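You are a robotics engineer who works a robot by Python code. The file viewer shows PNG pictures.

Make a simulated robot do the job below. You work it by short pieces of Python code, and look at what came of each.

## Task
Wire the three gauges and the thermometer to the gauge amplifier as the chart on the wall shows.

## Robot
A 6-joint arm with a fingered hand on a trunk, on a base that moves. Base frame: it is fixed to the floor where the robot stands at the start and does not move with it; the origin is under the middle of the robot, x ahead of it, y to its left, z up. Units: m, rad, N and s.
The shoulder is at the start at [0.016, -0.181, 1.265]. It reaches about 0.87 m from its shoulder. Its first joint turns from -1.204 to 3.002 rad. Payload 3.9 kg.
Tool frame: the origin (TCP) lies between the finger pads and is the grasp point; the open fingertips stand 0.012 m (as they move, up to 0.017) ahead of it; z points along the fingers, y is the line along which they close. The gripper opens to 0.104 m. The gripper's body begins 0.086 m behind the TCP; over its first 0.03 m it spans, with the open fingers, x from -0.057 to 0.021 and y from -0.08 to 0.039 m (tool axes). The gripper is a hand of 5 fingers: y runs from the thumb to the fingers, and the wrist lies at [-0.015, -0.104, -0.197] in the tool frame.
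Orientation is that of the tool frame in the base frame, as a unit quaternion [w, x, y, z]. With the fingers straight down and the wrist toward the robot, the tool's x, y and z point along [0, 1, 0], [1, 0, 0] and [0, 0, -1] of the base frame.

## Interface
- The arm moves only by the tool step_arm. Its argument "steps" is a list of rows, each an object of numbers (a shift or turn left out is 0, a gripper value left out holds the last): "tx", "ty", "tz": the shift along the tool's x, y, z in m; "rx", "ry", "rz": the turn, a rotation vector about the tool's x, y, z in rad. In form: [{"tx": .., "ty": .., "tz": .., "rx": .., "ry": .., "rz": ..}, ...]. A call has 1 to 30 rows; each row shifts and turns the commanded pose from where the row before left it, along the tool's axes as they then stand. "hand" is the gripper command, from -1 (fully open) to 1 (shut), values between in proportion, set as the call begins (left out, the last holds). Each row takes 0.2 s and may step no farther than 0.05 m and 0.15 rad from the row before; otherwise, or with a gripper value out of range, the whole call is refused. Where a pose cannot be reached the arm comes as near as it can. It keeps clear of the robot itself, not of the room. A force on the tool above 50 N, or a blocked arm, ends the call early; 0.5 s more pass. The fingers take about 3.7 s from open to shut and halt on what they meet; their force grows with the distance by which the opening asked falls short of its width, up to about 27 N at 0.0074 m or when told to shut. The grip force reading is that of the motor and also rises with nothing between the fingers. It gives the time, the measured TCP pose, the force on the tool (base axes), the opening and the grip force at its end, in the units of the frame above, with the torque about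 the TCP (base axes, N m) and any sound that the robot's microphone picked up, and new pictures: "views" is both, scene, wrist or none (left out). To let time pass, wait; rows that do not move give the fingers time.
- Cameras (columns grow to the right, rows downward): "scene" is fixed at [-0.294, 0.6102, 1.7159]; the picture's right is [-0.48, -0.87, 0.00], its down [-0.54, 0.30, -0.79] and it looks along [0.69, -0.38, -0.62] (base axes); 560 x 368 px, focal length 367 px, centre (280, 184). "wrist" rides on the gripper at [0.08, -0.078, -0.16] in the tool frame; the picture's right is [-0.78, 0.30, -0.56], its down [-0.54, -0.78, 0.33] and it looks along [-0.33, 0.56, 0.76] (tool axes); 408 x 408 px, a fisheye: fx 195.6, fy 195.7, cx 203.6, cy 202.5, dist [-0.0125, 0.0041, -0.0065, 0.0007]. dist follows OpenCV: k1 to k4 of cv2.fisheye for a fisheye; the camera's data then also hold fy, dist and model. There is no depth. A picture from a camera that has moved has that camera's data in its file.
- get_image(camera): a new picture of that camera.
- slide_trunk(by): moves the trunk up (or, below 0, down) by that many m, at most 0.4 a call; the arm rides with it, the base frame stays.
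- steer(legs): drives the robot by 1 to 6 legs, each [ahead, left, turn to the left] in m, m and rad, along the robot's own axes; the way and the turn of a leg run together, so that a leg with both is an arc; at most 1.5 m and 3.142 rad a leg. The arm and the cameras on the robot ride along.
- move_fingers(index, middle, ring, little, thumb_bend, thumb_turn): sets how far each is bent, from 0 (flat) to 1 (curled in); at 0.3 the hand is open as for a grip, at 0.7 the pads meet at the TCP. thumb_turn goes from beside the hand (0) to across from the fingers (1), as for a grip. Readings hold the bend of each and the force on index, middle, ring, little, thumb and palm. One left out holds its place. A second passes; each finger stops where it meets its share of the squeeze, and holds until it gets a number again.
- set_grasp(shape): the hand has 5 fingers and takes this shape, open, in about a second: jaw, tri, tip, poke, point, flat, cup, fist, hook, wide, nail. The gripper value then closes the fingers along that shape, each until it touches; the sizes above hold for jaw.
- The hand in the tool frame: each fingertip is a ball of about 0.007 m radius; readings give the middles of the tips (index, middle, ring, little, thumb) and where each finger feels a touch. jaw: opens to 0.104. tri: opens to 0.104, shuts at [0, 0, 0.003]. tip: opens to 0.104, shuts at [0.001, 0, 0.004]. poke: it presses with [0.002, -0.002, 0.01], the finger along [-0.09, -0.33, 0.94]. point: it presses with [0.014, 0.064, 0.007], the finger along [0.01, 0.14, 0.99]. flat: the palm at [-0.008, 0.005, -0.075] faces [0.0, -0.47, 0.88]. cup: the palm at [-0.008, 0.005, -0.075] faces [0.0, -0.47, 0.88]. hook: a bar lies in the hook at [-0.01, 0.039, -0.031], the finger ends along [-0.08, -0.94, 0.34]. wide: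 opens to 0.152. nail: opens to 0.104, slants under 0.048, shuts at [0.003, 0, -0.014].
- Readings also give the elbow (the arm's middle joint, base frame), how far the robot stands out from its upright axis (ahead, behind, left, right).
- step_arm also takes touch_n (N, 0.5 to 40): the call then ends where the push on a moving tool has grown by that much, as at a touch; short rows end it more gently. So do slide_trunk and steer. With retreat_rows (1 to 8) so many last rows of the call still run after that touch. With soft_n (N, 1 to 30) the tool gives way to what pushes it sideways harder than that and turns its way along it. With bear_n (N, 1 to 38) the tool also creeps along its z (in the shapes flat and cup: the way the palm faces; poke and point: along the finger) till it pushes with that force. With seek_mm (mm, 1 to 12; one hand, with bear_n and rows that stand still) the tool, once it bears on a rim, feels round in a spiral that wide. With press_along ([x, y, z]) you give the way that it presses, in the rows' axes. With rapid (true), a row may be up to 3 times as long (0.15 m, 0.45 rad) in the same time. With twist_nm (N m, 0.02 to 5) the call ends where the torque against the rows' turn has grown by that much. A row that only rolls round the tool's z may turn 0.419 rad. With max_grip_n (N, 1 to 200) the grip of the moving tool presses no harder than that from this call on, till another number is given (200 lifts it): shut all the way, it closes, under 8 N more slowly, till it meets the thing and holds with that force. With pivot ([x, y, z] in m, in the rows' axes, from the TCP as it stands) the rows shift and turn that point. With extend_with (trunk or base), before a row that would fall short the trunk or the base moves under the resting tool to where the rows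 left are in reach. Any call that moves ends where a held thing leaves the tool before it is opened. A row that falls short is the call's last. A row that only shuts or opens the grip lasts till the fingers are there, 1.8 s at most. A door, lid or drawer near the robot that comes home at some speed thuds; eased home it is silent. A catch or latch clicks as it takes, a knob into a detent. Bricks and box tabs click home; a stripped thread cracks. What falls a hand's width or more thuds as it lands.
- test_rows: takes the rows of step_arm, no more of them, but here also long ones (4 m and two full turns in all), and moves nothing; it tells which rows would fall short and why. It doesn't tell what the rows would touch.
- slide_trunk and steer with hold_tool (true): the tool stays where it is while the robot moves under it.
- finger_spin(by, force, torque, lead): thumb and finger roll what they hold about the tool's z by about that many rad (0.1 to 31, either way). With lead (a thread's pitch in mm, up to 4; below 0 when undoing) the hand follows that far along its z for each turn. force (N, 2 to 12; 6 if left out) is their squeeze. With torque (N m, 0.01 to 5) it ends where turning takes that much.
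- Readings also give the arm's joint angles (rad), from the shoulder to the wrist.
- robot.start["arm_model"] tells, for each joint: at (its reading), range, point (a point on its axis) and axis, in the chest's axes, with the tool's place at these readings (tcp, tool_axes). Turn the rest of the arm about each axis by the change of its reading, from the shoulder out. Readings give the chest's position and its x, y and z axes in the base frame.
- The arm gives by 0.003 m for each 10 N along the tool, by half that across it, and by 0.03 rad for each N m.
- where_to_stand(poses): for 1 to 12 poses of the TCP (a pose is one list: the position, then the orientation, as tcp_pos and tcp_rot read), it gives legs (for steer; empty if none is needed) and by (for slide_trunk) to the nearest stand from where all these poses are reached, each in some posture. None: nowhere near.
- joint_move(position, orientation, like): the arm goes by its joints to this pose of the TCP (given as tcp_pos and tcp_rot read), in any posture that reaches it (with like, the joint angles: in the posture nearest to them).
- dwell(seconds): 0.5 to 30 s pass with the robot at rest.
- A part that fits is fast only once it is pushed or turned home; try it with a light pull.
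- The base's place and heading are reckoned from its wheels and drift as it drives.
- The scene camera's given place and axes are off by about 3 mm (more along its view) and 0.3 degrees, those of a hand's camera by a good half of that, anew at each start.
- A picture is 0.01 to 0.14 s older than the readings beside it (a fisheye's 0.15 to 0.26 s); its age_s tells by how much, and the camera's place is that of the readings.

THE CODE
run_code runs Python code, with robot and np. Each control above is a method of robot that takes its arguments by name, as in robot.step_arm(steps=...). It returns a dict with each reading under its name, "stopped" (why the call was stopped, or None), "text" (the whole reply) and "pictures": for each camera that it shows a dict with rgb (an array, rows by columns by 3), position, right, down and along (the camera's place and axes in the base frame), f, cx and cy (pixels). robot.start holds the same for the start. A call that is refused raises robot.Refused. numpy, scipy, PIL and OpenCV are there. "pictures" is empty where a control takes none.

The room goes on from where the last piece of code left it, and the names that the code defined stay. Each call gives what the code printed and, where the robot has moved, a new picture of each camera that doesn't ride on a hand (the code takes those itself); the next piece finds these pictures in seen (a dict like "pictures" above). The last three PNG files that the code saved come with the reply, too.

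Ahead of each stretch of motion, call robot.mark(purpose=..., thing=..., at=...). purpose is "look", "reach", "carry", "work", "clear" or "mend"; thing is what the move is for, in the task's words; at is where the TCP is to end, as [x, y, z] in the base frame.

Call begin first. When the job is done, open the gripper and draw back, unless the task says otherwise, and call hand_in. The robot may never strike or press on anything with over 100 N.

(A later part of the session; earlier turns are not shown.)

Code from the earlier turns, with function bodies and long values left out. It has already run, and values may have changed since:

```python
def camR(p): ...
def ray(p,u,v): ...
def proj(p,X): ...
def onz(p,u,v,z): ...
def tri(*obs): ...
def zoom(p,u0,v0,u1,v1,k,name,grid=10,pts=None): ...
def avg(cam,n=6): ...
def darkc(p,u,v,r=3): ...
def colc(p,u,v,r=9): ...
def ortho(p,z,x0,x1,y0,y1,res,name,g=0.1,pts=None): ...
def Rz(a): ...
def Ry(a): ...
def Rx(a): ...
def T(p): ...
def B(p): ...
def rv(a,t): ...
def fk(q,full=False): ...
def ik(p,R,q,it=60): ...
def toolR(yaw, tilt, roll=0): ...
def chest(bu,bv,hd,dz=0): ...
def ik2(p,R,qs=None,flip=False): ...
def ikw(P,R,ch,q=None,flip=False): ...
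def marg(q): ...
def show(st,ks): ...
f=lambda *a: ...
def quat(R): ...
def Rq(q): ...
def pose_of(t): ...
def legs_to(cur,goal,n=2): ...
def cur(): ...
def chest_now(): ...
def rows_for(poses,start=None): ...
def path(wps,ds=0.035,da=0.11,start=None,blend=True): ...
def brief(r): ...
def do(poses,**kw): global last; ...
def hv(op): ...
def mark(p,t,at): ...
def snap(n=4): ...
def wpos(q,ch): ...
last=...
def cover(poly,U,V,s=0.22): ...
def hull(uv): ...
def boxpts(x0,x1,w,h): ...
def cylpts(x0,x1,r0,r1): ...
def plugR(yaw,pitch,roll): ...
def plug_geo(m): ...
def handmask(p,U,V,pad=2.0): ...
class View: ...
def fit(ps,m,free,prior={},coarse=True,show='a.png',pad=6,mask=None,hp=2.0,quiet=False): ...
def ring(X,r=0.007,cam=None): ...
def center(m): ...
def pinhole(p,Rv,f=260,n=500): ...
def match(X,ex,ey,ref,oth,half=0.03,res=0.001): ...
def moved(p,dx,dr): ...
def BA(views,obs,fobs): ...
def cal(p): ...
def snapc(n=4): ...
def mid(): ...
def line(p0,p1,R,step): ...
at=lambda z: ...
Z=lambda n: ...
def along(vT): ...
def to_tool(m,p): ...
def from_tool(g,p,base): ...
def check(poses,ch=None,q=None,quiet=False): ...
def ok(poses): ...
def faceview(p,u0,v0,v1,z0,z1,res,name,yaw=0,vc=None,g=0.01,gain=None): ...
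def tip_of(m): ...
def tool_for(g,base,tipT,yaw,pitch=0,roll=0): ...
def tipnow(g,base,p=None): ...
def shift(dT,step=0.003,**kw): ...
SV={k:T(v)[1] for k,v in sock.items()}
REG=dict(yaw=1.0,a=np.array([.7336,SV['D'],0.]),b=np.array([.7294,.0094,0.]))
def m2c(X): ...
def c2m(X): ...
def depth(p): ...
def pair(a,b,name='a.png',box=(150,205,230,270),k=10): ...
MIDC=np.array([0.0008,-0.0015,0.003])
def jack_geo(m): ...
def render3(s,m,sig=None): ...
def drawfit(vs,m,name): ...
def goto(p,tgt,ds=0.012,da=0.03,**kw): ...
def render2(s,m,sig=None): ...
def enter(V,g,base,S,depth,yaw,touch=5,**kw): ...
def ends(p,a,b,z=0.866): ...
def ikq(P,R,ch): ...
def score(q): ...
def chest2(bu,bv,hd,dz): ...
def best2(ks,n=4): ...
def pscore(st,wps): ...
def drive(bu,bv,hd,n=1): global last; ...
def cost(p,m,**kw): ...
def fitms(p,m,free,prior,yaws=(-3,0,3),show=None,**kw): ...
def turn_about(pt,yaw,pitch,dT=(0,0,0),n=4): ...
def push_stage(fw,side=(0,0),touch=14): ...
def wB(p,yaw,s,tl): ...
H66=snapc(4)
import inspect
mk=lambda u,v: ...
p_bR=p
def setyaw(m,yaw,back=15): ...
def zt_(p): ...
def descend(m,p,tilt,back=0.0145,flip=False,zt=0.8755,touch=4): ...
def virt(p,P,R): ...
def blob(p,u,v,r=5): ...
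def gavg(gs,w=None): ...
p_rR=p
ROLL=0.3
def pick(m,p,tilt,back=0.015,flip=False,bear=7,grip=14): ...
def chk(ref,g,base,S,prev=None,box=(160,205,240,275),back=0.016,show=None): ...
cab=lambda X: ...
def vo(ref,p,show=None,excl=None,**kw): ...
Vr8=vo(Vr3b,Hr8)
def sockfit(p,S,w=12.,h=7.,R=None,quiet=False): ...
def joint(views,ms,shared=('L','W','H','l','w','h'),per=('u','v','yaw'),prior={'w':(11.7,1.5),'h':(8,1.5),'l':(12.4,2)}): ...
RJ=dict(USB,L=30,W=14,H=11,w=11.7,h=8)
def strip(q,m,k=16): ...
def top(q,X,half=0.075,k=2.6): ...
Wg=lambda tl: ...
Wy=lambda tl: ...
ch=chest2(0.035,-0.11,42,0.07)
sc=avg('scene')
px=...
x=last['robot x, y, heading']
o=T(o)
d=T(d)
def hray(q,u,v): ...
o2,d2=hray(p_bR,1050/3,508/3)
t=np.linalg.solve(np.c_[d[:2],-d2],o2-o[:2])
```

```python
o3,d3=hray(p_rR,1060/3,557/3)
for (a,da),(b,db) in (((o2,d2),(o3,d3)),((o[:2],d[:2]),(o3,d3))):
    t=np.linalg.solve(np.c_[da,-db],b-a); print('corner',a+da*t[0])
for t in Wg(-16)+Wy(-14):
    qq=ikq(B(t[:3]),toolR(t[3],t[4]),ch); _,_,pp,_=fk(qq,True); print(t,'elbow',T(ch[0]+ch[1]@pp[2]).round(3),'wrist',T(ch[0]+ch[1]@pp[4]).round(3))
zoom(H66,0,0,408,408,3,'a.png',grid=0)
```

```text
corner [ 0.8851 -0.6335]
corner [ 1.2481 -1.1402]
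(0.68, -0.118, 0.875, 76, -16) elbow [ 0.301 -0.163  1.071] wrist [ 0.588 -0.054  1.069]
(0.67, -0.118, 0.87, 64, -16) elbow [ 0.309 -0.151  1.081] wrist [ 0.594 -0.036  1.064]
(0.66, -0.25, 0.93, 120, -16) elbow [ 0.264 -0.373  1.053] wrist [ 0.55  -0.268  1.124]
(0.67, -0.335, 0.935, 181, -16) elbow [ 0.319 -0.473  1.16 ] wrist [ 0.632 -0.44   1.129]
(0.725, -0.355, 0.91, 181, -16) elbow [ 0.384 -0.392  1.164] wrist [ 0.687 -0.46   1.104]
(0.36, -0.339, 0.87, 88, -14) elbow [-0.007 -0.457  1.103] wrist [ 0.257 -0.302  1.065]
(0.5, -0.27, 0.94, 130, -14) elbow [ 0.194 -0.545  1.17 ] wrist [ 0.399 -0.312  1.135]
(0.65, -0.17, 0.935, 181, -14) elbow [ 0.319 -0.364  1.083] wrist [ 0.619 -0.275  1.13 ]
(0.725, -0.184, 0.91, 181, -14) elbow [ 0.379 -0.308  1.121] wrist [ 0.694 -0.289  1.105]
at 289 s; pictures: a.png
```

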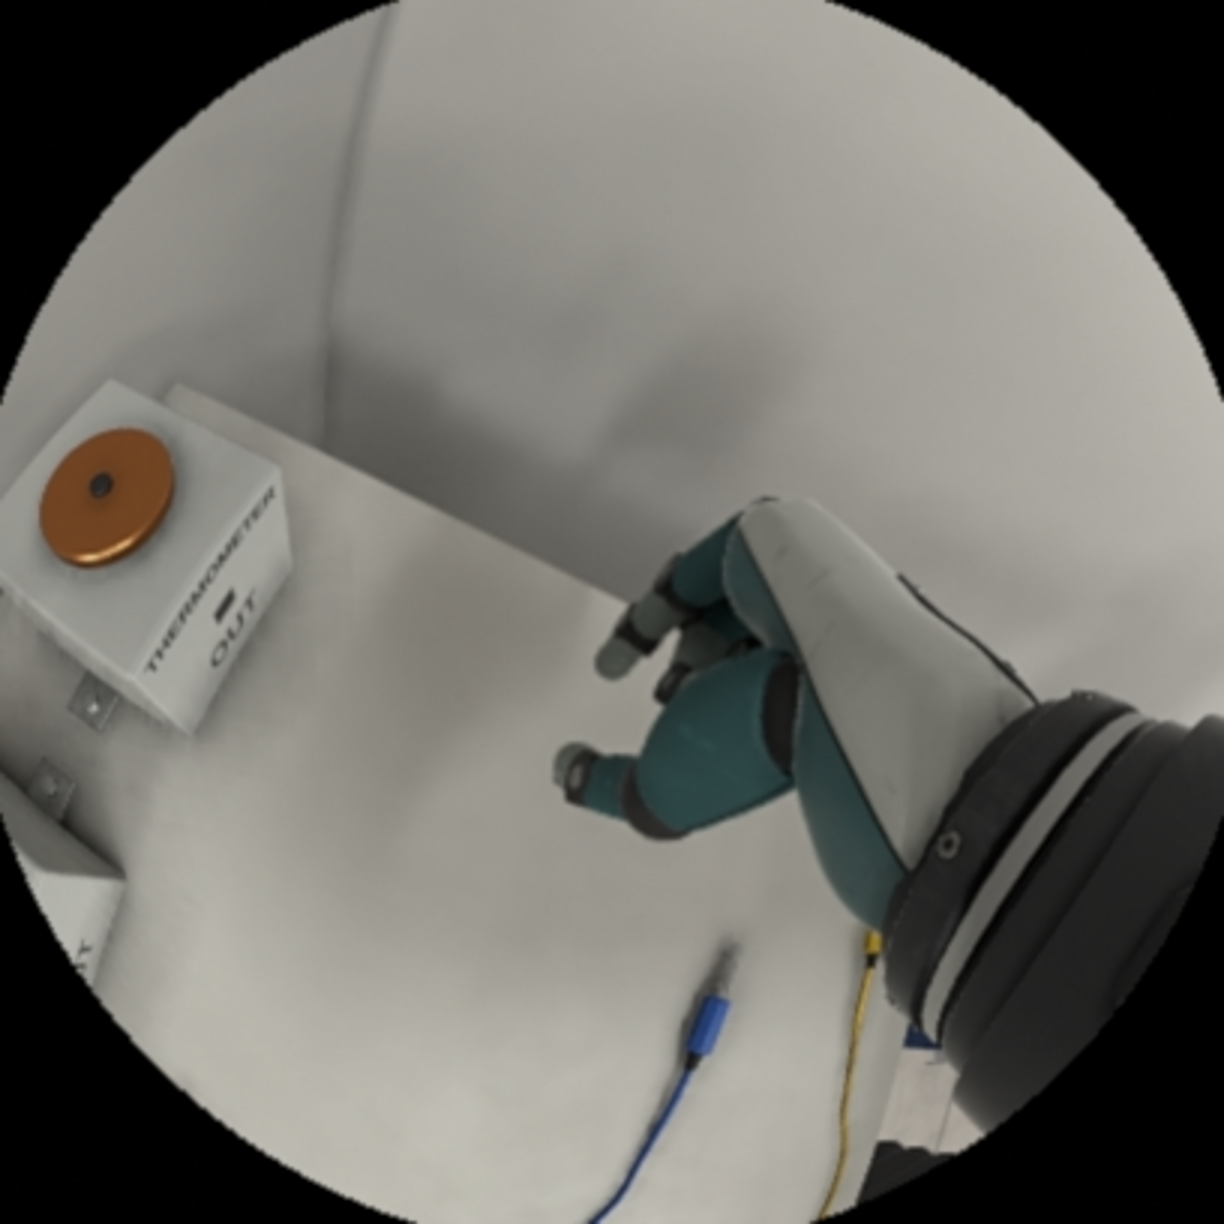

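```python
rs=[hray(H66,335/3,280/3),hray(H66,362/3,125/3),(o2,d2),(o3,d3),(o[:2],d[:2])]
A=np.zeros((2,2));b=np.zeros(2)
for a,da in rs:
    da=da/np.linalg.norm(da); M=np.eye(2)-np.outer(da,da); A+=M; b+=M@a; print(a,da,'v at u=.9,.95:',[(a+da*(u_-a[0])/da[0])[1].round(3) for u_ in (.9,.95)])
print(np.linalg.solve(A,b)); print('table far corner',T(onz(H66,177/3,383/3,0.86)))
print('floor line',T(onz(H66,925/3,1047/3,0.0)))
zoom(sc,280,0,560,200,4,'a.png',grid=20)
```

```text
[ 0.6325 -0.2819] [ 0.5684 -0.8228] v at u=.9,.95: [np.float64(-0.669), np.float64(-0.742)]
[ 0.6325 -0.2819] [ 0.5656 -0.8247] v at u=.9,.95: [np.float64(-0.672), np.float64(-0.745)]
[ 0.4014 -0.1224] [ 0.6873 -0.7263] v at u=.9,.95: [np.float64(-0.649), np.float64(-0.702)]
[0.4061 0.0352] [ 0.5823 -0.813 ] v at u=.9,.95: [np.float64(-0.654), np.float64(-0.724)]
[-0.155   0.6594] [ 0.6149 -0.7886] v at u=.9,.95: [np.float64(-0.694), np.float64(-0.758)]
[ 0.8608 -0.6157]
table far corner [ 0.8779 -0.4607  0.86  ]
floor line [-0.8951 -0.1877  0.    ]
at 289 s; pictures: a.png
```

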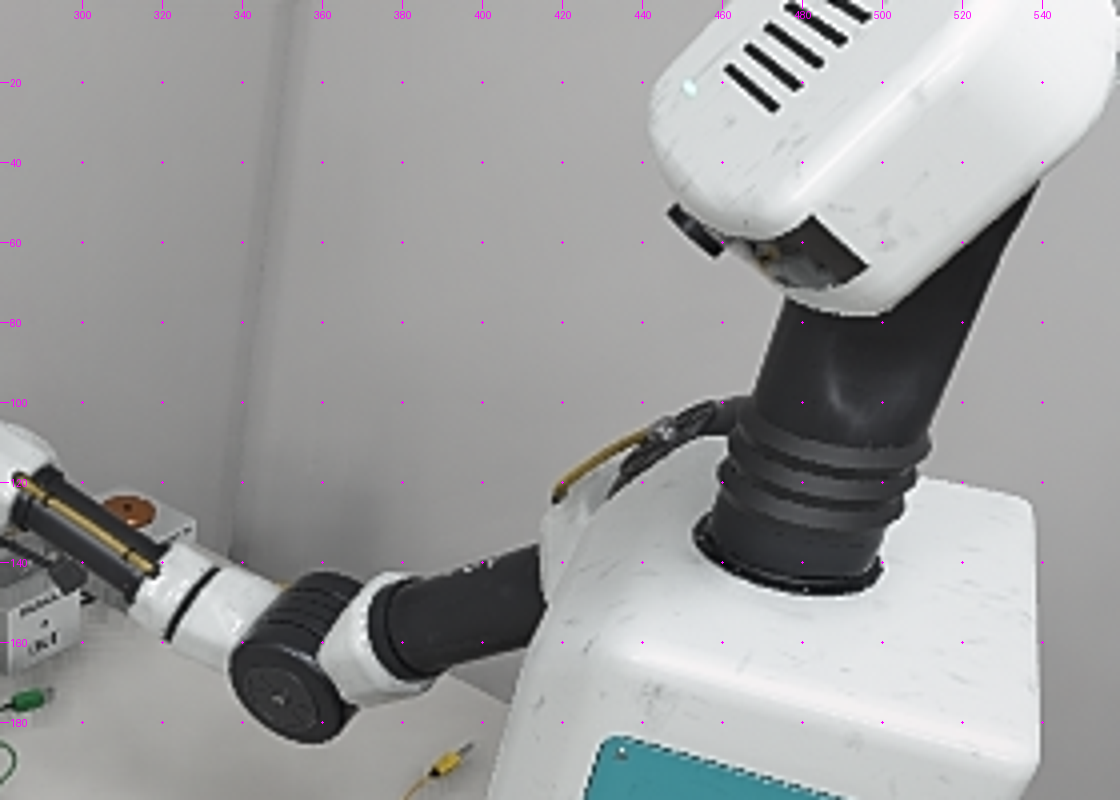

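```python
mg=fit([Vr8],dict(RJ,u=682,v=-126,z=867.2,yaw=-104,L=29.6,W=11.7,H=14.2,w=8,h=11.7),['u','v','yaw'],show=None)
gmap=c2m(T(center(mg))); print(gmap)
mark('reach','green lead',center(mg))
drive(0.035,-0.11,42)
Hg0=snapc(); zoom(Hg0,0,0,408,408,3,'a.png',grid=0,pts=proj(Hg0,np.array([B(m2c([0.7336,SV[k],0.905])) for k in SV]+[center(mg)])))
```

```text
{'u': '681.77±0.28', 'v': '-124.25±0.24', 'yaw': '-105.71±0.71'} rms 3.9
[ 0.6867 -0.1159  0.8672]
[[-0.083 -0.193  0.179]]
t 291.3 T [ 0.6945 -0.0449  0.9468] yaw/tilt/roll [-168.04  -13.75   -1.61] F(T) [0.7 0.  0.9] open 0.0303 ff [0.1, 0.1, 0.1, 0.0, 0.0, 0.0] stop None
   tips [0.0001 0.0216 0.0042] [-0.0004 -0.0223  0.0035] q [ 0.7   0.29  1.16  0.84 -1.5  -1.38]
base [ 0.0309 -0.1068  0.    ] 42.343721973350995
at 291 s; pictures: scene, a.png
```

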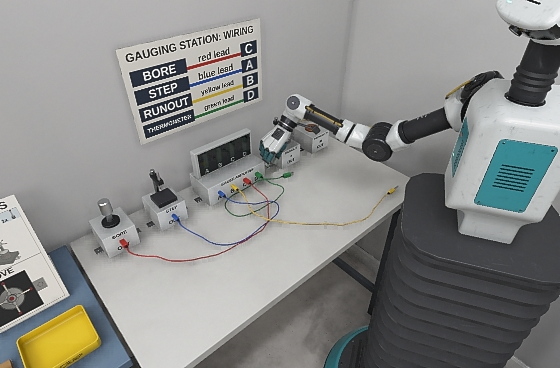

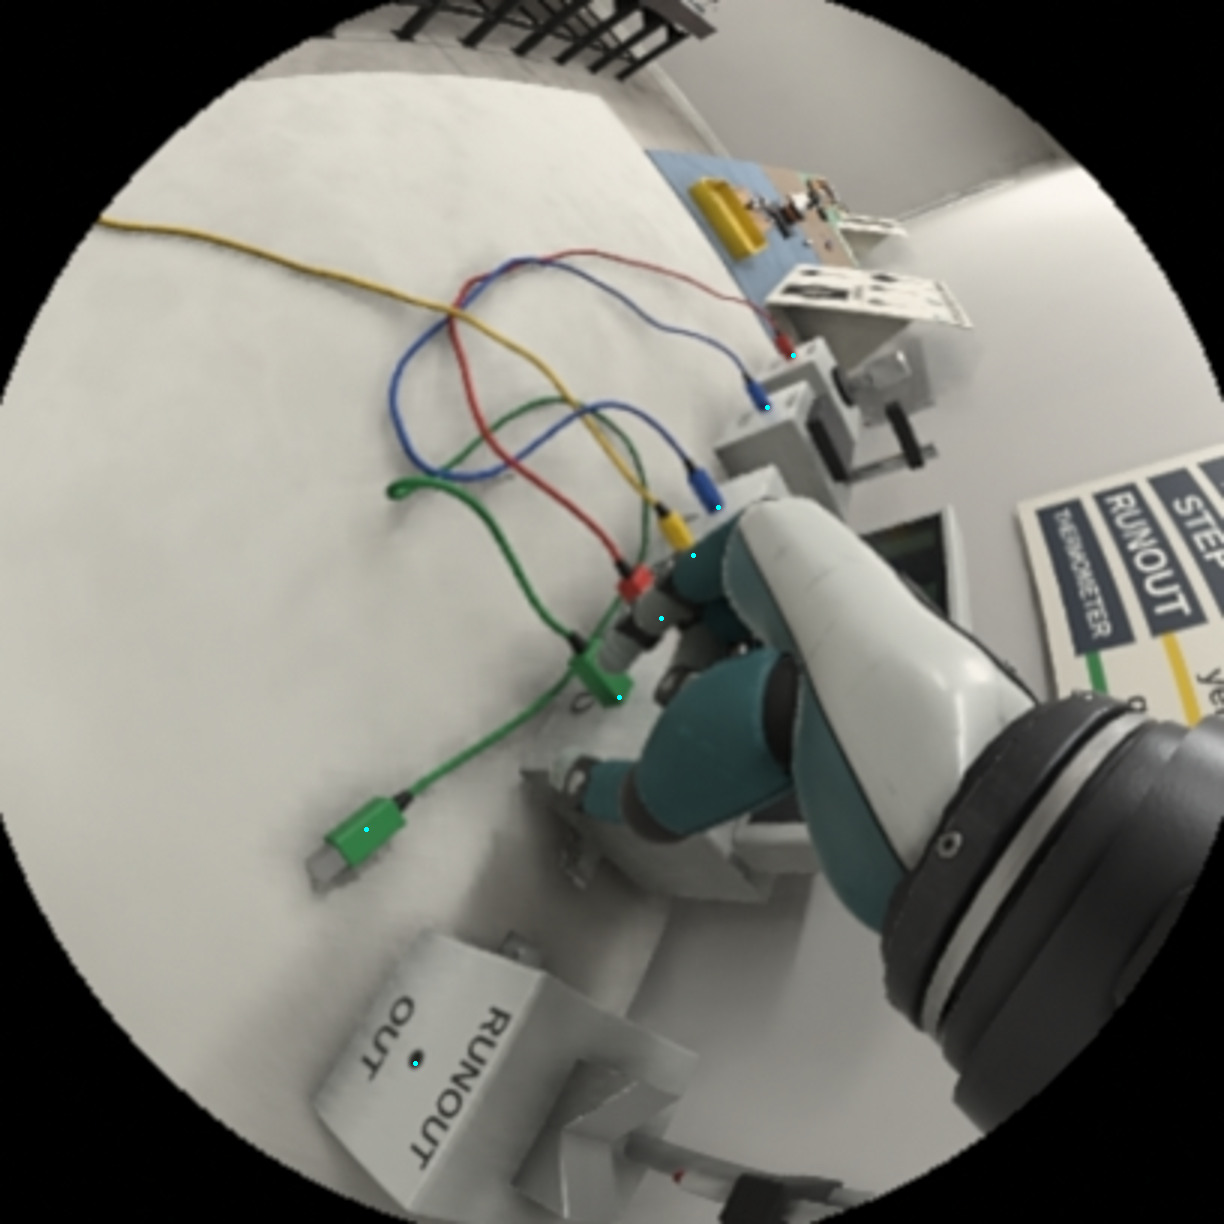

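```python
mg=fit([Hg0],mg,['u','v','yaw'],show='a.png'); fit([Hg0],mg,['u','v','yaw','W','H'],show=None,coarse=False)
ro=blob(Hg0,138.7,352.7,5); SR=T(onz(Hg0,*ro,0.9045)); print(SR,m2c([0.7336,SV['RUNOUT'],0.905]))
REG.update(a=np.array([0.7336,SV['RUNOUT'],0]),b=np.array([SR[0],SR[1],0]))
strip(Hg0,mg).save('c.png')
cg=T(center(mg)); tl=-17; Rg=toolR(mg['yaw']+180,tl,0); yT=T(Rg[:,1]); print(cg,yT)
Ph=B([cg[0],cg[1],0.892]-yT*0.005)-Rg@[0.0005,0,0.004]
ps_=path([(B([0.675,-0.085,0.945]),toolR(140,-16,0)),(B([0.676,-0.105,0.925]),toolR(90,tl,0)),(Ph,Rg)],ds=0.012,da=0.125); print(len(ps_))
if ok(ps_):
    r=do(ps_); Hg1=snapc(); mg1=fit([Hg1],mg,['u','v','yaw'],show='a.png'); print(T(center(mg1))); zoom(Hg1,0,0,408,408,3,'b.png',grid=0)
```

```text
{'u': '681.59±0.24', 'v': '-124.97±0.21', 'yaw': '-105.36±0.58'} rms 5.4
{'u': '682.00±0.25', 'v': '-124.97±0.23', 'yaw': '-104.69±0.58', 'W': '11.97±0.72', 'H': '12.37±1.84'} rms 5.5
[ 0.7332 -0.1758  0.9045] [ 0.7336 -0.1775  0.905 ]
[ 0.6855 -0.1107  0.8672] [ 0.9643 -0.2649  0.    ]
19
err 0.0000 min [ 0.39 -0.01  1.03 -0.67 -1.48 -1.34] max [ 0.68  0.3   1.58  0.84 -1.26  0.77] end [ 0.57 -0.01  1.03 -0.67 -1.34  0.77] step 0.13
every row is in reach
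t 295.8 T [ 0.6798 -0.1074  0.8958] yaw/tilt/roll [ 74.39 -16.77   0.03] F(T) [-0.1  0.   0. ] open 0.0303 ff [0.0, 0.1, 0.0, 0.0, 0.1, 0.0] stop None
   tips [0.0001 0.0216 0.0042] [-0.0004 -0.0223  0.0035] q [ 0.56 -0.02  1.04 -0.67 -1.35  0.78]
   > joints allow a turn about the tool's z of: [0.698, -1.92]
{'u': '679.42±0.30', 'v': '-124.67±0.30', 'yaw': '-105.17±0.74'} rms 3.2
[ 0.6833 -0.1104  0.8672]
at 296 s; pictures: scene, c.png, a.png, b.png
```

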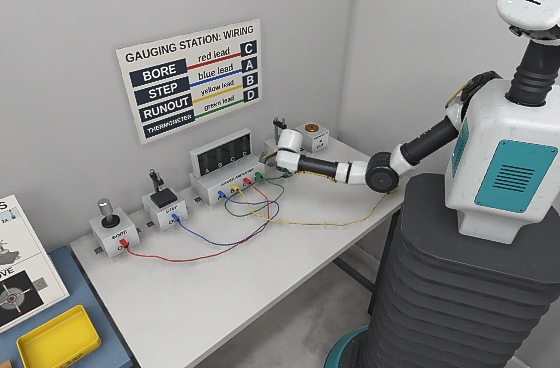

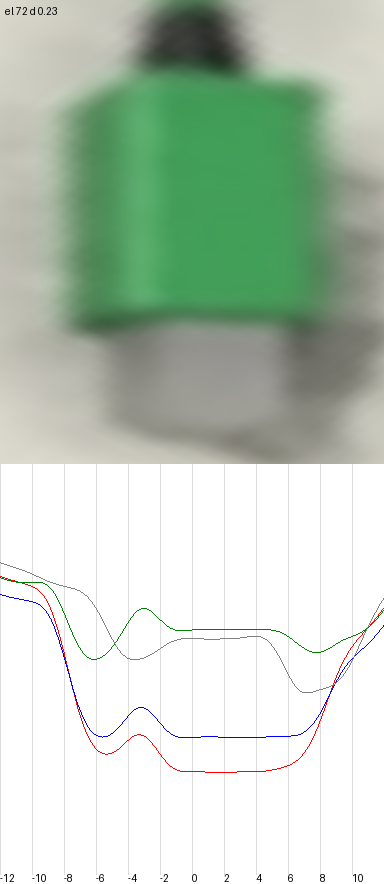

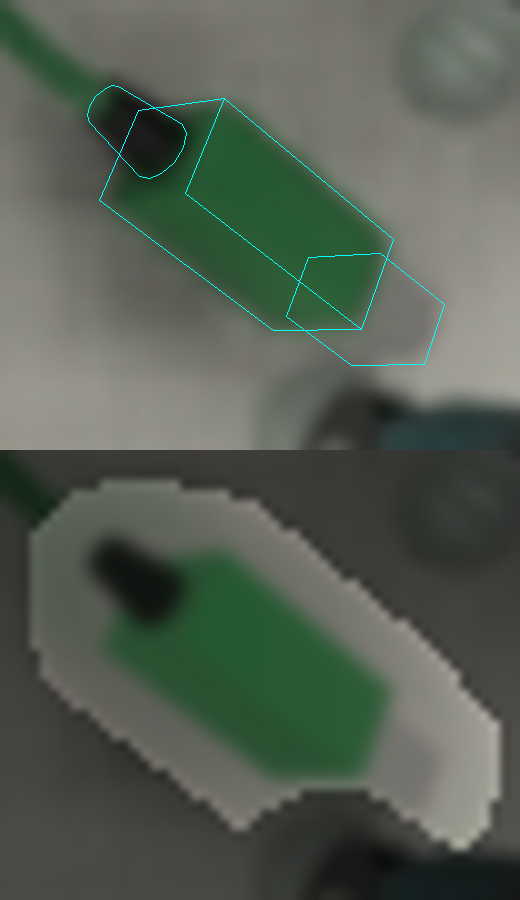

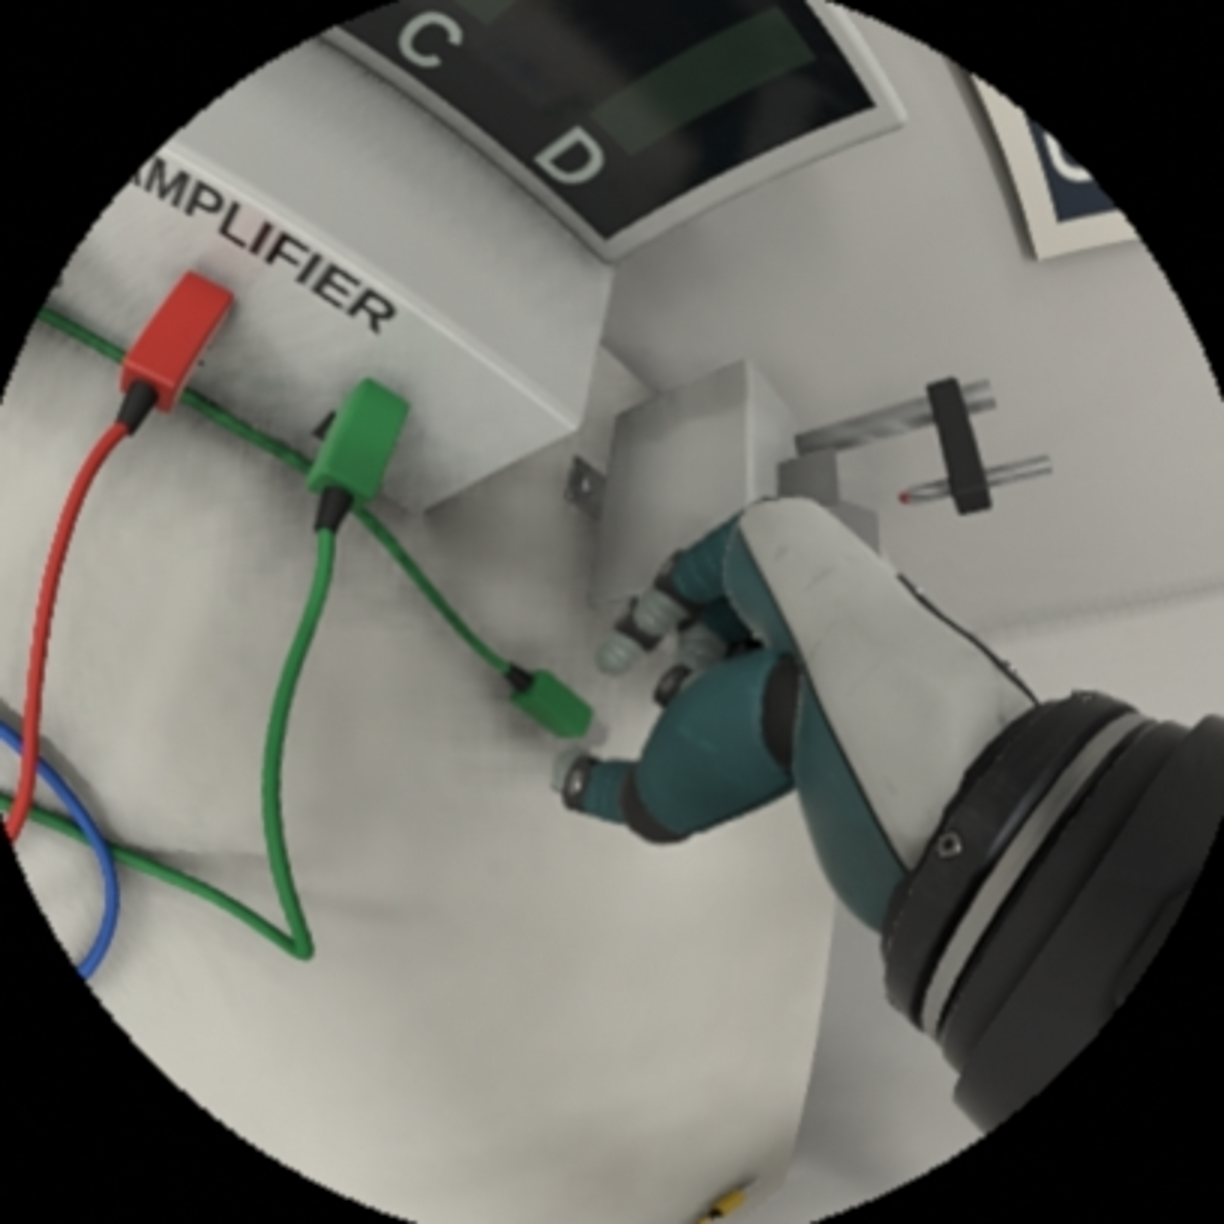

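```python
cg=T(center(mg1)); Rg=toolR(mg1['yaw']+180,tl,0); yT=T(Rg[:,1]); st=(Hg1['tp'],Hg1['tR'])
off=Rg@[0.0005,0,0.0055]; off[2]=0
at=lambda s,z:(B(np.array([cg[0],cg[1],z])+yT*s/1000)-off,Rg)
ps_=path([at(-5.5,0.884),at(-5.8,0.876)],ds=0.006,start=st)+[at(-7.3,0.876),at(-9,0.8768),at(-11,0.8788),at(-13,0.881),at(-15.3,0.883),at(-18,0.8848),at(-20.5,0.8862),at(-19,0.888),at(-15,0.889)]
mark('work','green lead',ps_[-1][0])
if ok(ps_):
    r=do(rows_for(ps_,st),touch_n=4); Hg2=snapc(); pair(Hg1,Hg2,box=(150,205,230,270))
    RJf=dict(RJ,L=29.6,W=14.3,H=11.4,w=11.7,h=8,l=12.4)
    m_=dict(RJf,u=mg1['u']-13*yT[0],v=mg1['v']-13*yT[1],z=865.8,yaw=mg1['yaw'])
    mg2=fit([Hg2],m_,['u','v','yaw'],show='b.png'); print(T(center(mg2))-cg); fit([Hg2],mg2,['u','v','yaw','W','H'],show=None,coarse=False); fit([Hg1],mg1,['u','v','yaw','W','H'],show=None,coarse=False)
```

```text
err 0.0001 min [ 0.52 -0.04  0.98 -0.69 -1.34  0.78] max [ 0.57 -0.01  1.07 -0.67 -1.29  0.82] end [ 0.54 -0.03  1.06 -0.68 -1.34  0.78] step 0.02
every row is in reach
t 299.3 T [ 0.6716 -0.1076  0.8898] yaw/tilt/roll [ 75.01 -17.4   -0.22] F(T) [ 0.5 -0.2 -0.9] open 0.0303 ff [0.1, 0.0, 0.0, 0.1, 0.1, 0.1] stop None
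   tips [0.0001 0.0216 0.0042] [-0.0004 -0.0223  0.0035] q [ 0.53 -0.03  1.07 -0.7  -1.35  0.78]
   > joints allow a turn about the tool's z of: [0.698, -1.92]
{'u': '665.46±0.39', 'v': '-94.73±0.45', 'yaw': '-127.85±1.16'} rms 5.1
[-0.0088  0.0273 -0.0014]
{'u': '666.89±0.67', 'v': '-93.42±0.72', 'yaw': '-129.19±1.84', 'W': '9.31±1.28', 'H': '14.28±1.90'} rms 4.1
{'u': '679.48±0.31', 'v': '-124.79±0.34', 'yaw': '-105.02±0.77', 'W': '11.89±0.61', 'H': '13.30±0.99'} rms 3.2
at 299 s; pictures: scene, a.png, b.png
```

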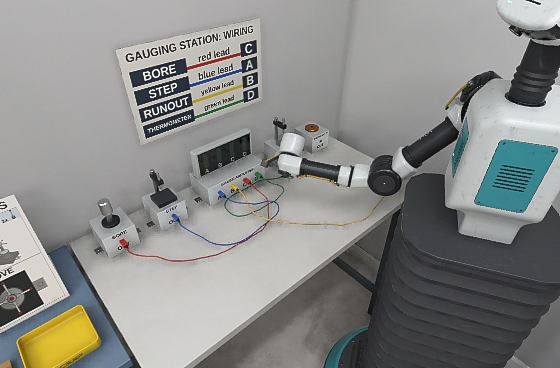

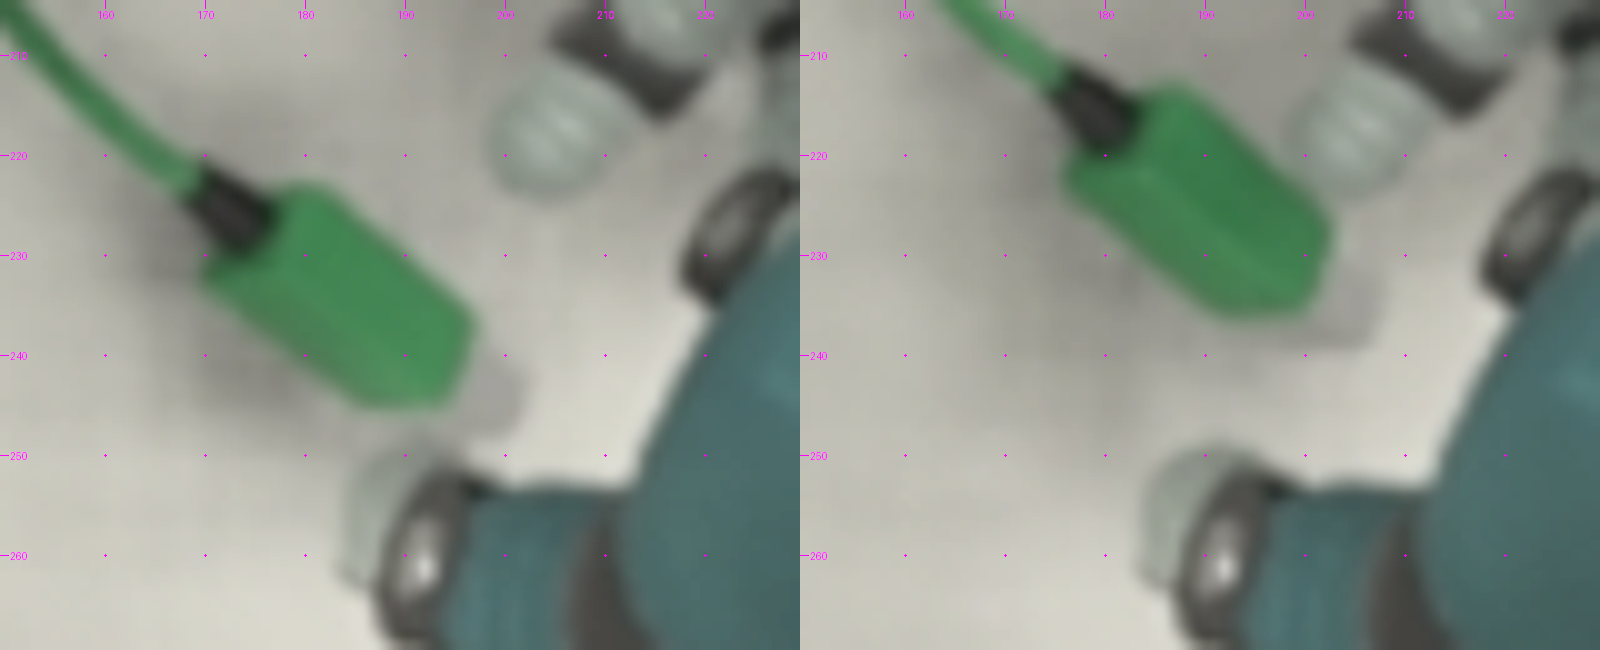

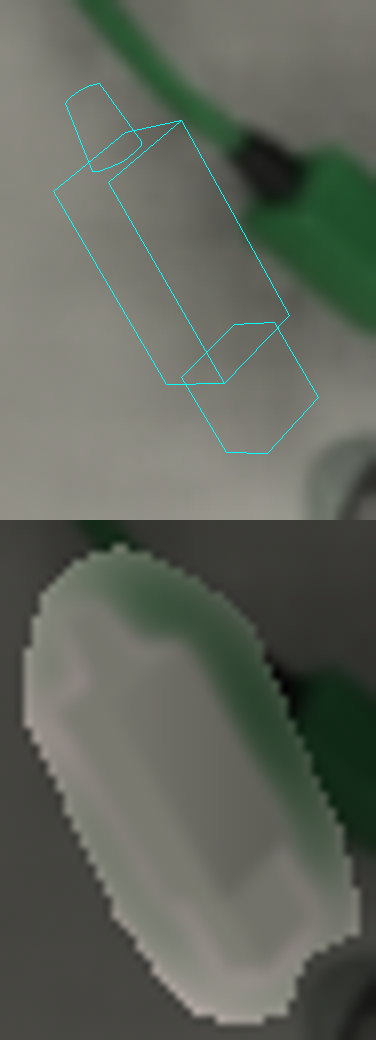

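```python
mg2=fit([Hg2],mg1,['u','v','yaw'],show='b.png'); print((T(center(mg2))-cg)*1000); fit([Hg2],mg2,['u','v','yaw','W','H'],show=None,coarse=False); fit([Hg2],mg2,['u','v','yaw','roll'],show=None,coarse=False)
Vg2=vo(Hg1,Hg2,excl=lambda X:X[...,0]<0.722); m_=fit([Vg2],mg2,['u','v','yaw'],show=None,coarse=False); print((T(center(m_))-cg)*1000, T(Vg2['tp']))
g=to_tool(mg2,Hg2); print(g[0]-g[1][:,0]*0.015)
zoom(Hg2,0,0,408,408,3,'a.png',grid=0)
```

```text
{'u': '681.73±0.37', 'v': '-126.58±0.34', 'yaw': '-104.93±0.89'} rms 3.0
[ 2.2492 -1.9003  0.    ]
{'u': '681.79±0.43', 'v': '-126.68±0.36', 'yaw': '-104.78±0.99', 'W': '11.94±0.75', 'H': '13.44±0.96'} rms 3.0
{'u': '681.73±0.38', 'v': '-126.58±0.34', 'yaw': '-104.94±0.90', 'roll': '0.34±3.57'} rms 3.0
vo [-1.43  1.08 -1.45  0.09  0.03  0.01] sd [0.19 0.1  0.22 0.06 0.08 0.07] n 42 med px 0.32
{'u': '679.79±0.36', 'v': '-124.12±0.33', 'yaw': '-104.77±0.85'} rms 2.9
[0.2681 0.5788 0.    ] [ 0.6694 -0.1057  0.889 ]
[0.0057 0.0156 0.0226]
at 299 s; pictures: b.png, a.png
```

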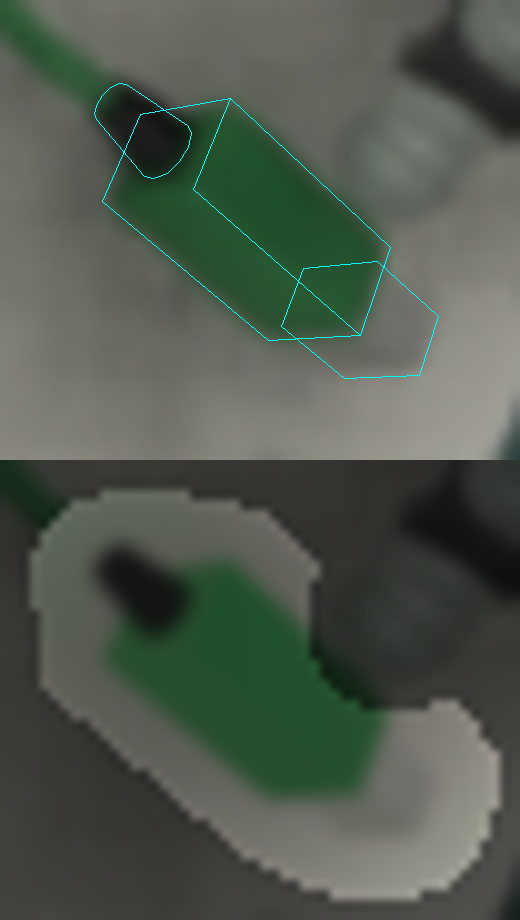

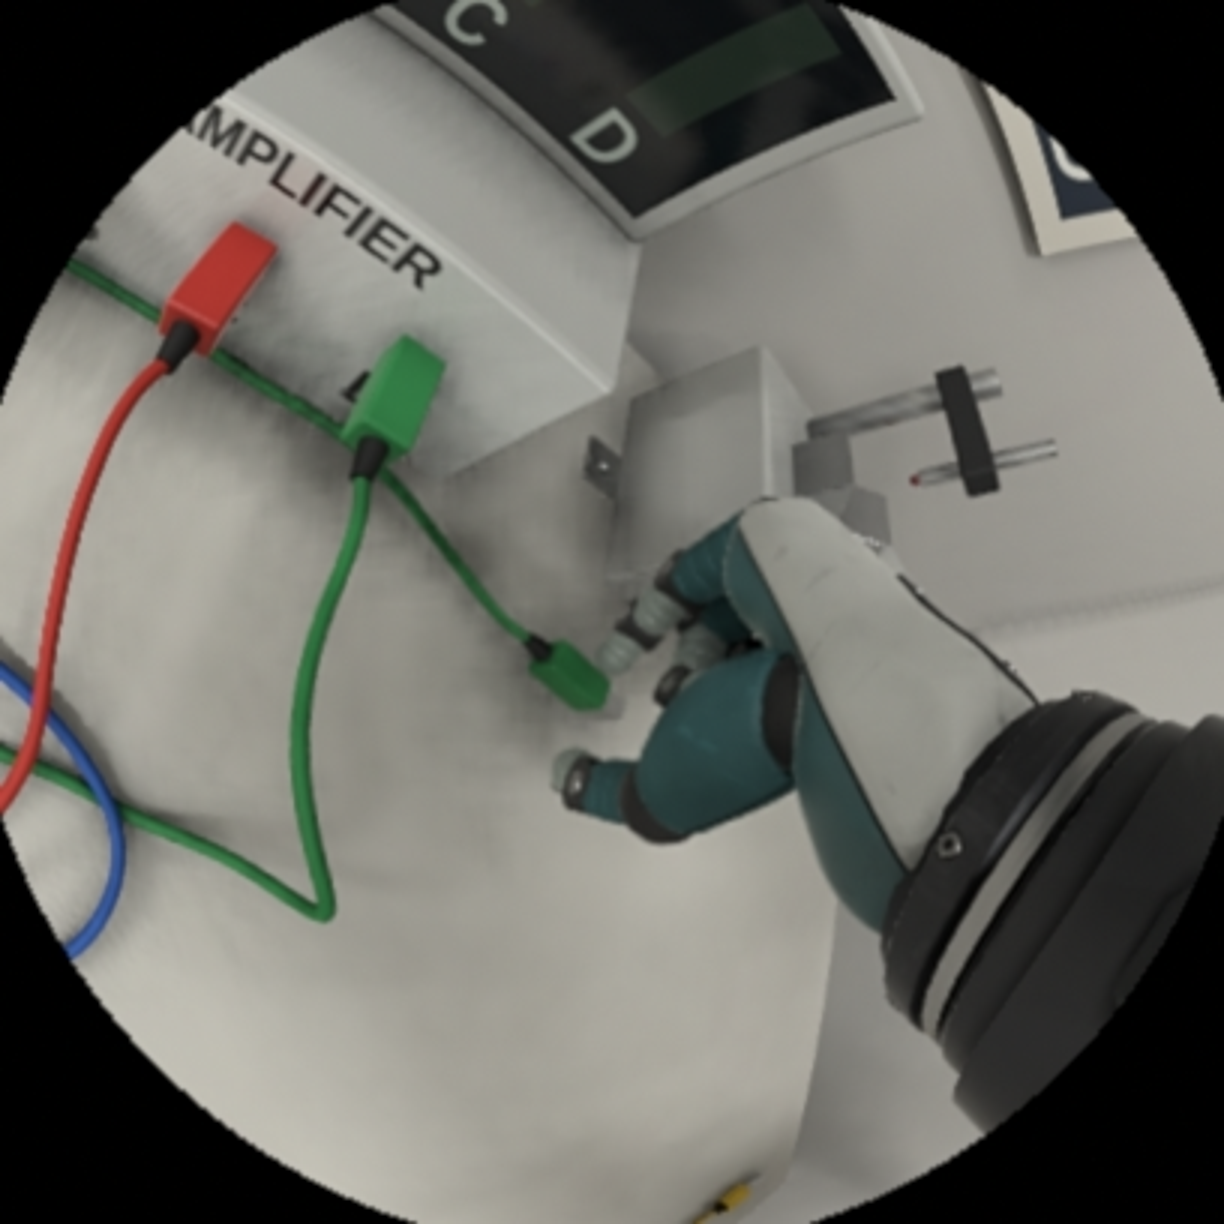

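```python
st=(Vg2['tp'],Vg2['tR'])
ps_=[at(-10,0.8885),at(-6,0.886),at(-5.3,0.881),at(-5.5,0.8765),at(-7.3,0.876),at(-9,0.8765),at(-11,0.878),at(-13,0.8798),at(-15.3,0.8813),at(-17.5,0.8825),at(-19.7,0.8832),at(-22,0.8836),at(-24.5,0.8838)]
mark('mend','green lead',ps_[-1][0])
if ok(ps_):
    r=do(rows_for(ps_,st),touch_n=4); Hg3=snapc(); pair(Hg2,Hg3,box=(150,200,230,270))
    Vg3=vo(Hg1,Hg3,excl=lambda X:X[...,0]<0.722); print(T(Vg3['tp']),T(ps_[-1][0]))
```

```text
err 0.0001 min [ 0.51 -0.04  0.98 -0.7  -1.34  0.79] max [ 0.56 -0.01  1.08 -0.67 -1.29  0.81] end [ 0.51 -0.04  1.08 -0.7  -1.34  0.79] step 0.03
every row is in reach
t 303.2 T [ 0.6611 -0.1043  0.884 ] yaw/tilt/roll [ 74.84 -16.92  -0.23] F(T) [-0.1  0.7 -0.2] open 0.0303 ff [0.0, 0.1, 0.1, 0.0, 0.0, 0.1] stop None
   tips [0.0001 0.0216 0.0042] [-0.0004 -0.0223  0.0035] q [ 0.51 -0.04  1.09 -0.7  -1.35  0.78]
   > joints allow a turn about the tool's z of: [0.873, -2.094]
vo [-0.71  1.95 -1.28  0.06  0.05  0.03] sd [0.24 0.12 0.26 0.07 0.1  0.08] n 37 med px 0.32
[ 0.6601 -0.1021  0.8835] [ 0.6599 -0.1029  0.8838]
at 303 s; pictures: scene, a.png
```

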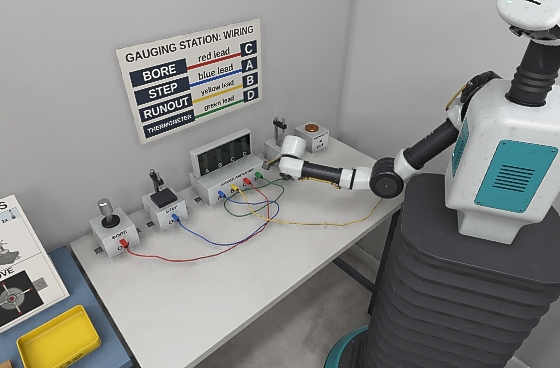

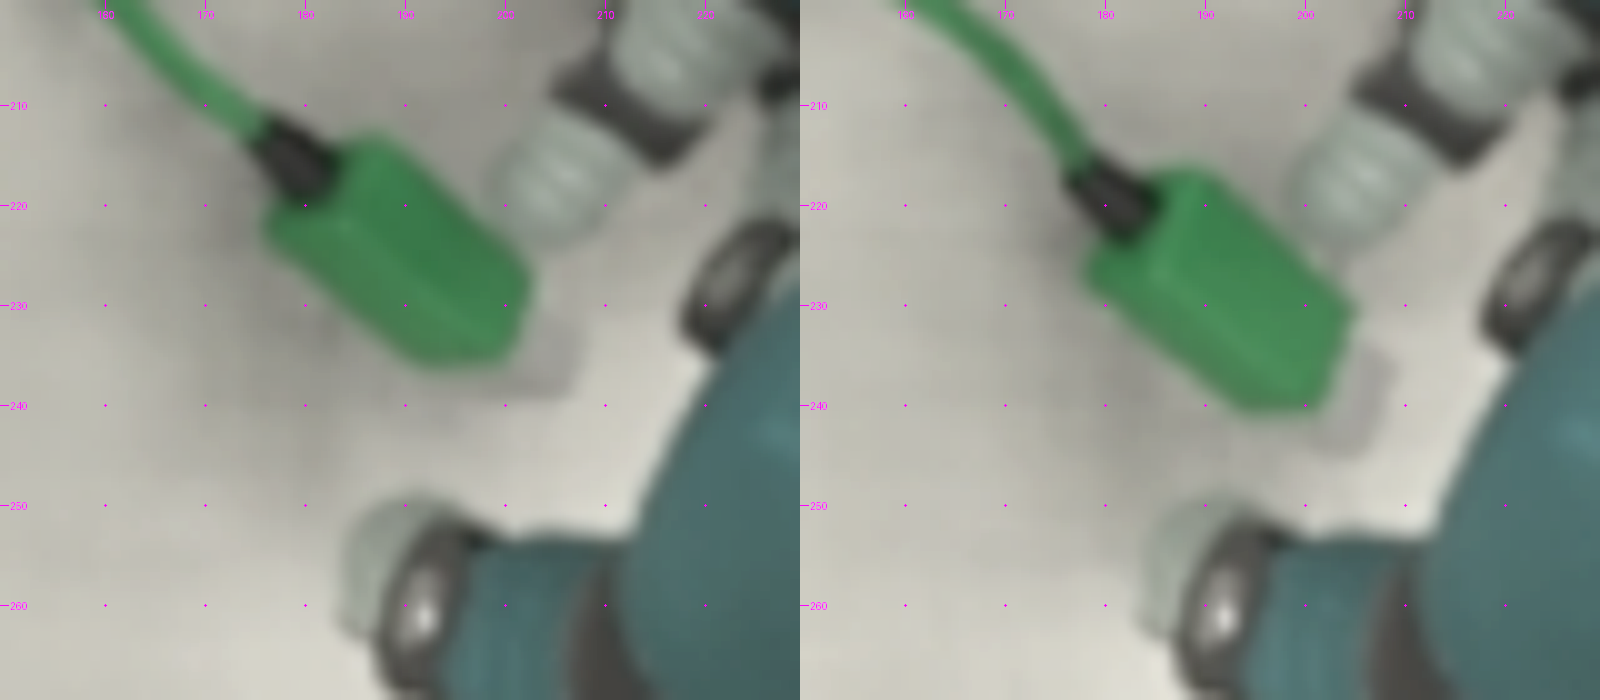

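```python
m_=dict(RJf,u=mg1['u']-13*yT[0],v=mg1['v']-13*yT[1],z=865.8,yaw=mg1['yaw'])
mg3=fit([Vg3],m_,['u','v','yaw'],show='b.png',coarse=False); print((T(center(mg3))-cg)*1000); fit([Vg3],mg3,['u','v','yaw','W','H'],show=None,coarse=False); fit([Vg3],mg3,['u','v','yaw','roll','pitch'],show=None,coarse=False)
g=to_tool(mg3,Vg3); print(g[0]-g[1][:,0]*0.015)
zoom(Hg3,165,205,220,255,18,'a.png',grid=0)
```

```text
{'u': '665.77±0.31', 'v': '-120.48±0.29', 'yaw': '-104.89±0.74'} rms 3.4
[-13.7197   4.2096  -1.4   ]
{'u': '665.72±0.33', 'v': '-120.45±0.31', 'yaw': '-105.03±0.79', 'W': '13.81±0.60', 'H': '11.53±0.80'} rms 3.3
{'u': '665.76±0.31', 'v': '-120.16±0.51', 'yaw': '-104.46±1.02', 'roll': '2.77±3.55', 'pitch': '-1.03±1.52'} rms 3.3
[0.004  0.0101 0.0173]
at 303 s; pictures: b.png, a.png
```

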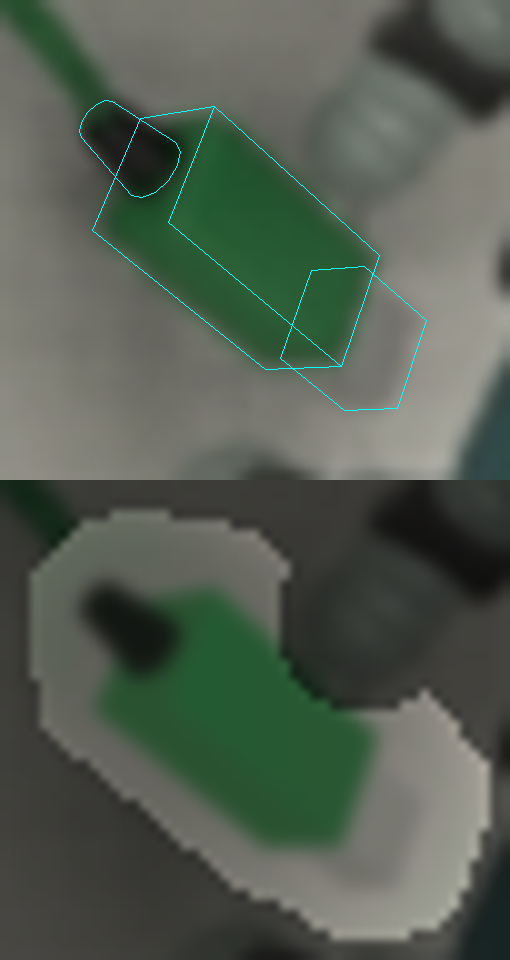

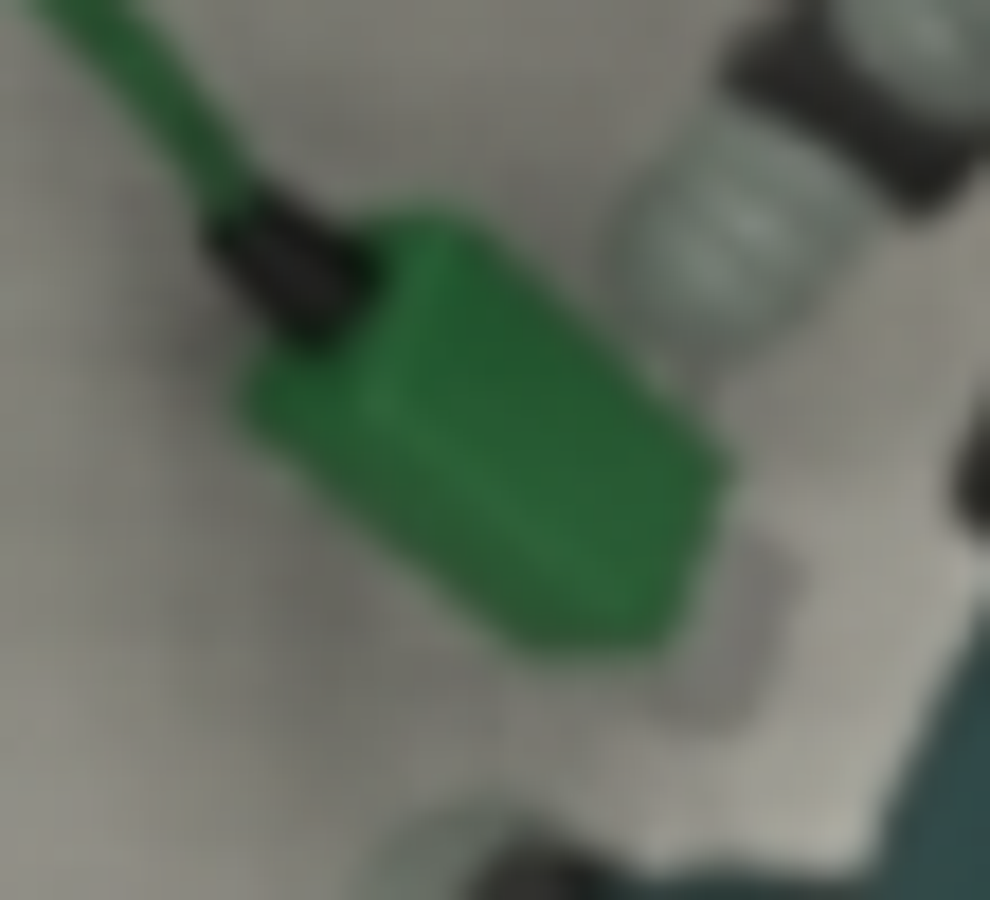

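```python
def descend(m,p,tilt,back=0.0145,flip=False,zt=0.8755,touch=3):
    R,o,*_=plug_geo(m); c=T(o-R[:,0]*back); Rg=toolR(m['yaw']+(180 if flip else 0),tilt,ROLL); at=lambda z:B([c[0],c[1],z])-Rg@MIDC
    st=(p['tp'],p['tR']); Pm=0.2*p['tp']+0.8*at(zt); Pm[2]=0.75*p['tp'][2]+0.25*at(zt)[2]
    ps_=path([(Pm,Rg),(at(zt),Rg)],ds=0.006,da=0.06,start=st)
    if not ok(ps_+[(at(0.868),Rg)]): raise RuntimeError('reach')
    do(rows_for(ps_+line(at(zt),at(0.865),Rg,0.001),st),touch_n=touch)
MIDC=np.array([0.0008,-0.0005,0.003])
mark('reach','green lead',center(mg3))
Hg4,mg4,gg0=pick(mg3,Vg3,-17,back=0.0165,flip=True)
```

```text
err 0.0001 min [ 0.52 -0.03  0.99 -0.69 -1.33  0.79] max [ 0.54 -0.02  1.06 -0.68 -1.29  0.82] end [ 0.54 -0.02  0.99 -0.68 -1.29  0.82] step 0.02
every row is in reach
t 305.9 T [ 0.6729 -0.1054  0.8732] yaw/tilt/roll [ 75.1  -16.69   0.39] F(T) [-0.  -0.2 -0.4] open 0.0298 ff [0.0, 0.1, 0.1, 0.0, 0.3, 0.0] stop stopped in row 11: the force on the tool changed by as much as was asked; the commanded pose now lies on the row's line, as far along as the tool got
   tips [0.0001 0.0216 0.0042] [-0.0004 -0.0223  0.0035] q [ 0.54 -0.03  1.   -0.68 -1.3   0.81]
   > joints allow a turn about the tool's z of: [0.698, -1.92]
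   > stopped in row 11: the force on the tool changed by as much as was asked; the commanded pose now lies on the row's line, as far along as the tool got
zI 0.8686 zT 0.8698
{'u': '665.89±0.43', 'v': '-123.10±0.34', 'yaw': '-105.58±1.00'} rms 3.3
centre in tool [ 0.0003 -0.0016  0.0073] [-0.9575 -0.009   0.2882]
t 307.6 T [ 0.6729 -0.1074  0.8734] yaw/tilt/roll [ 74.67 -17.08  -0.26] F(T) [ 2.  -2.2  7.3] open 0.0095 ff [20.0, 0.1, 0.0, 0.1, 12.4, 0.1] stop None
   tips [0.0017 0.0125 0.0044] [-0.0007 -0.0112  0.0023] q [ 0.54 -0.03  1.   -0.7  -1.3   0.82]
   > mean force: [0.93, -0.32, 5.43]
   > touch: [[0.003, 0.0105, 0.0072], -, -, -, [0.0003, -0.006, 0.0029]]
   > joints allow a turn about the tool's z of: [0.698, -1.92]
zI 0.8695 zT 0.8721
{'u': '670.39±0.54', 'v': '-126.18±0.70', 'z': '865.79±0.49', 'yaw': '-104.53±1.15', 'pitch': '-0.03±0.67', 'roll': '-0.31±1.47'} rms 3.5
[0.0002 0.0019 0.0087] [-0.9557  0.0116  0.294 ]
at 308 s; pictures: scene, a.png
```

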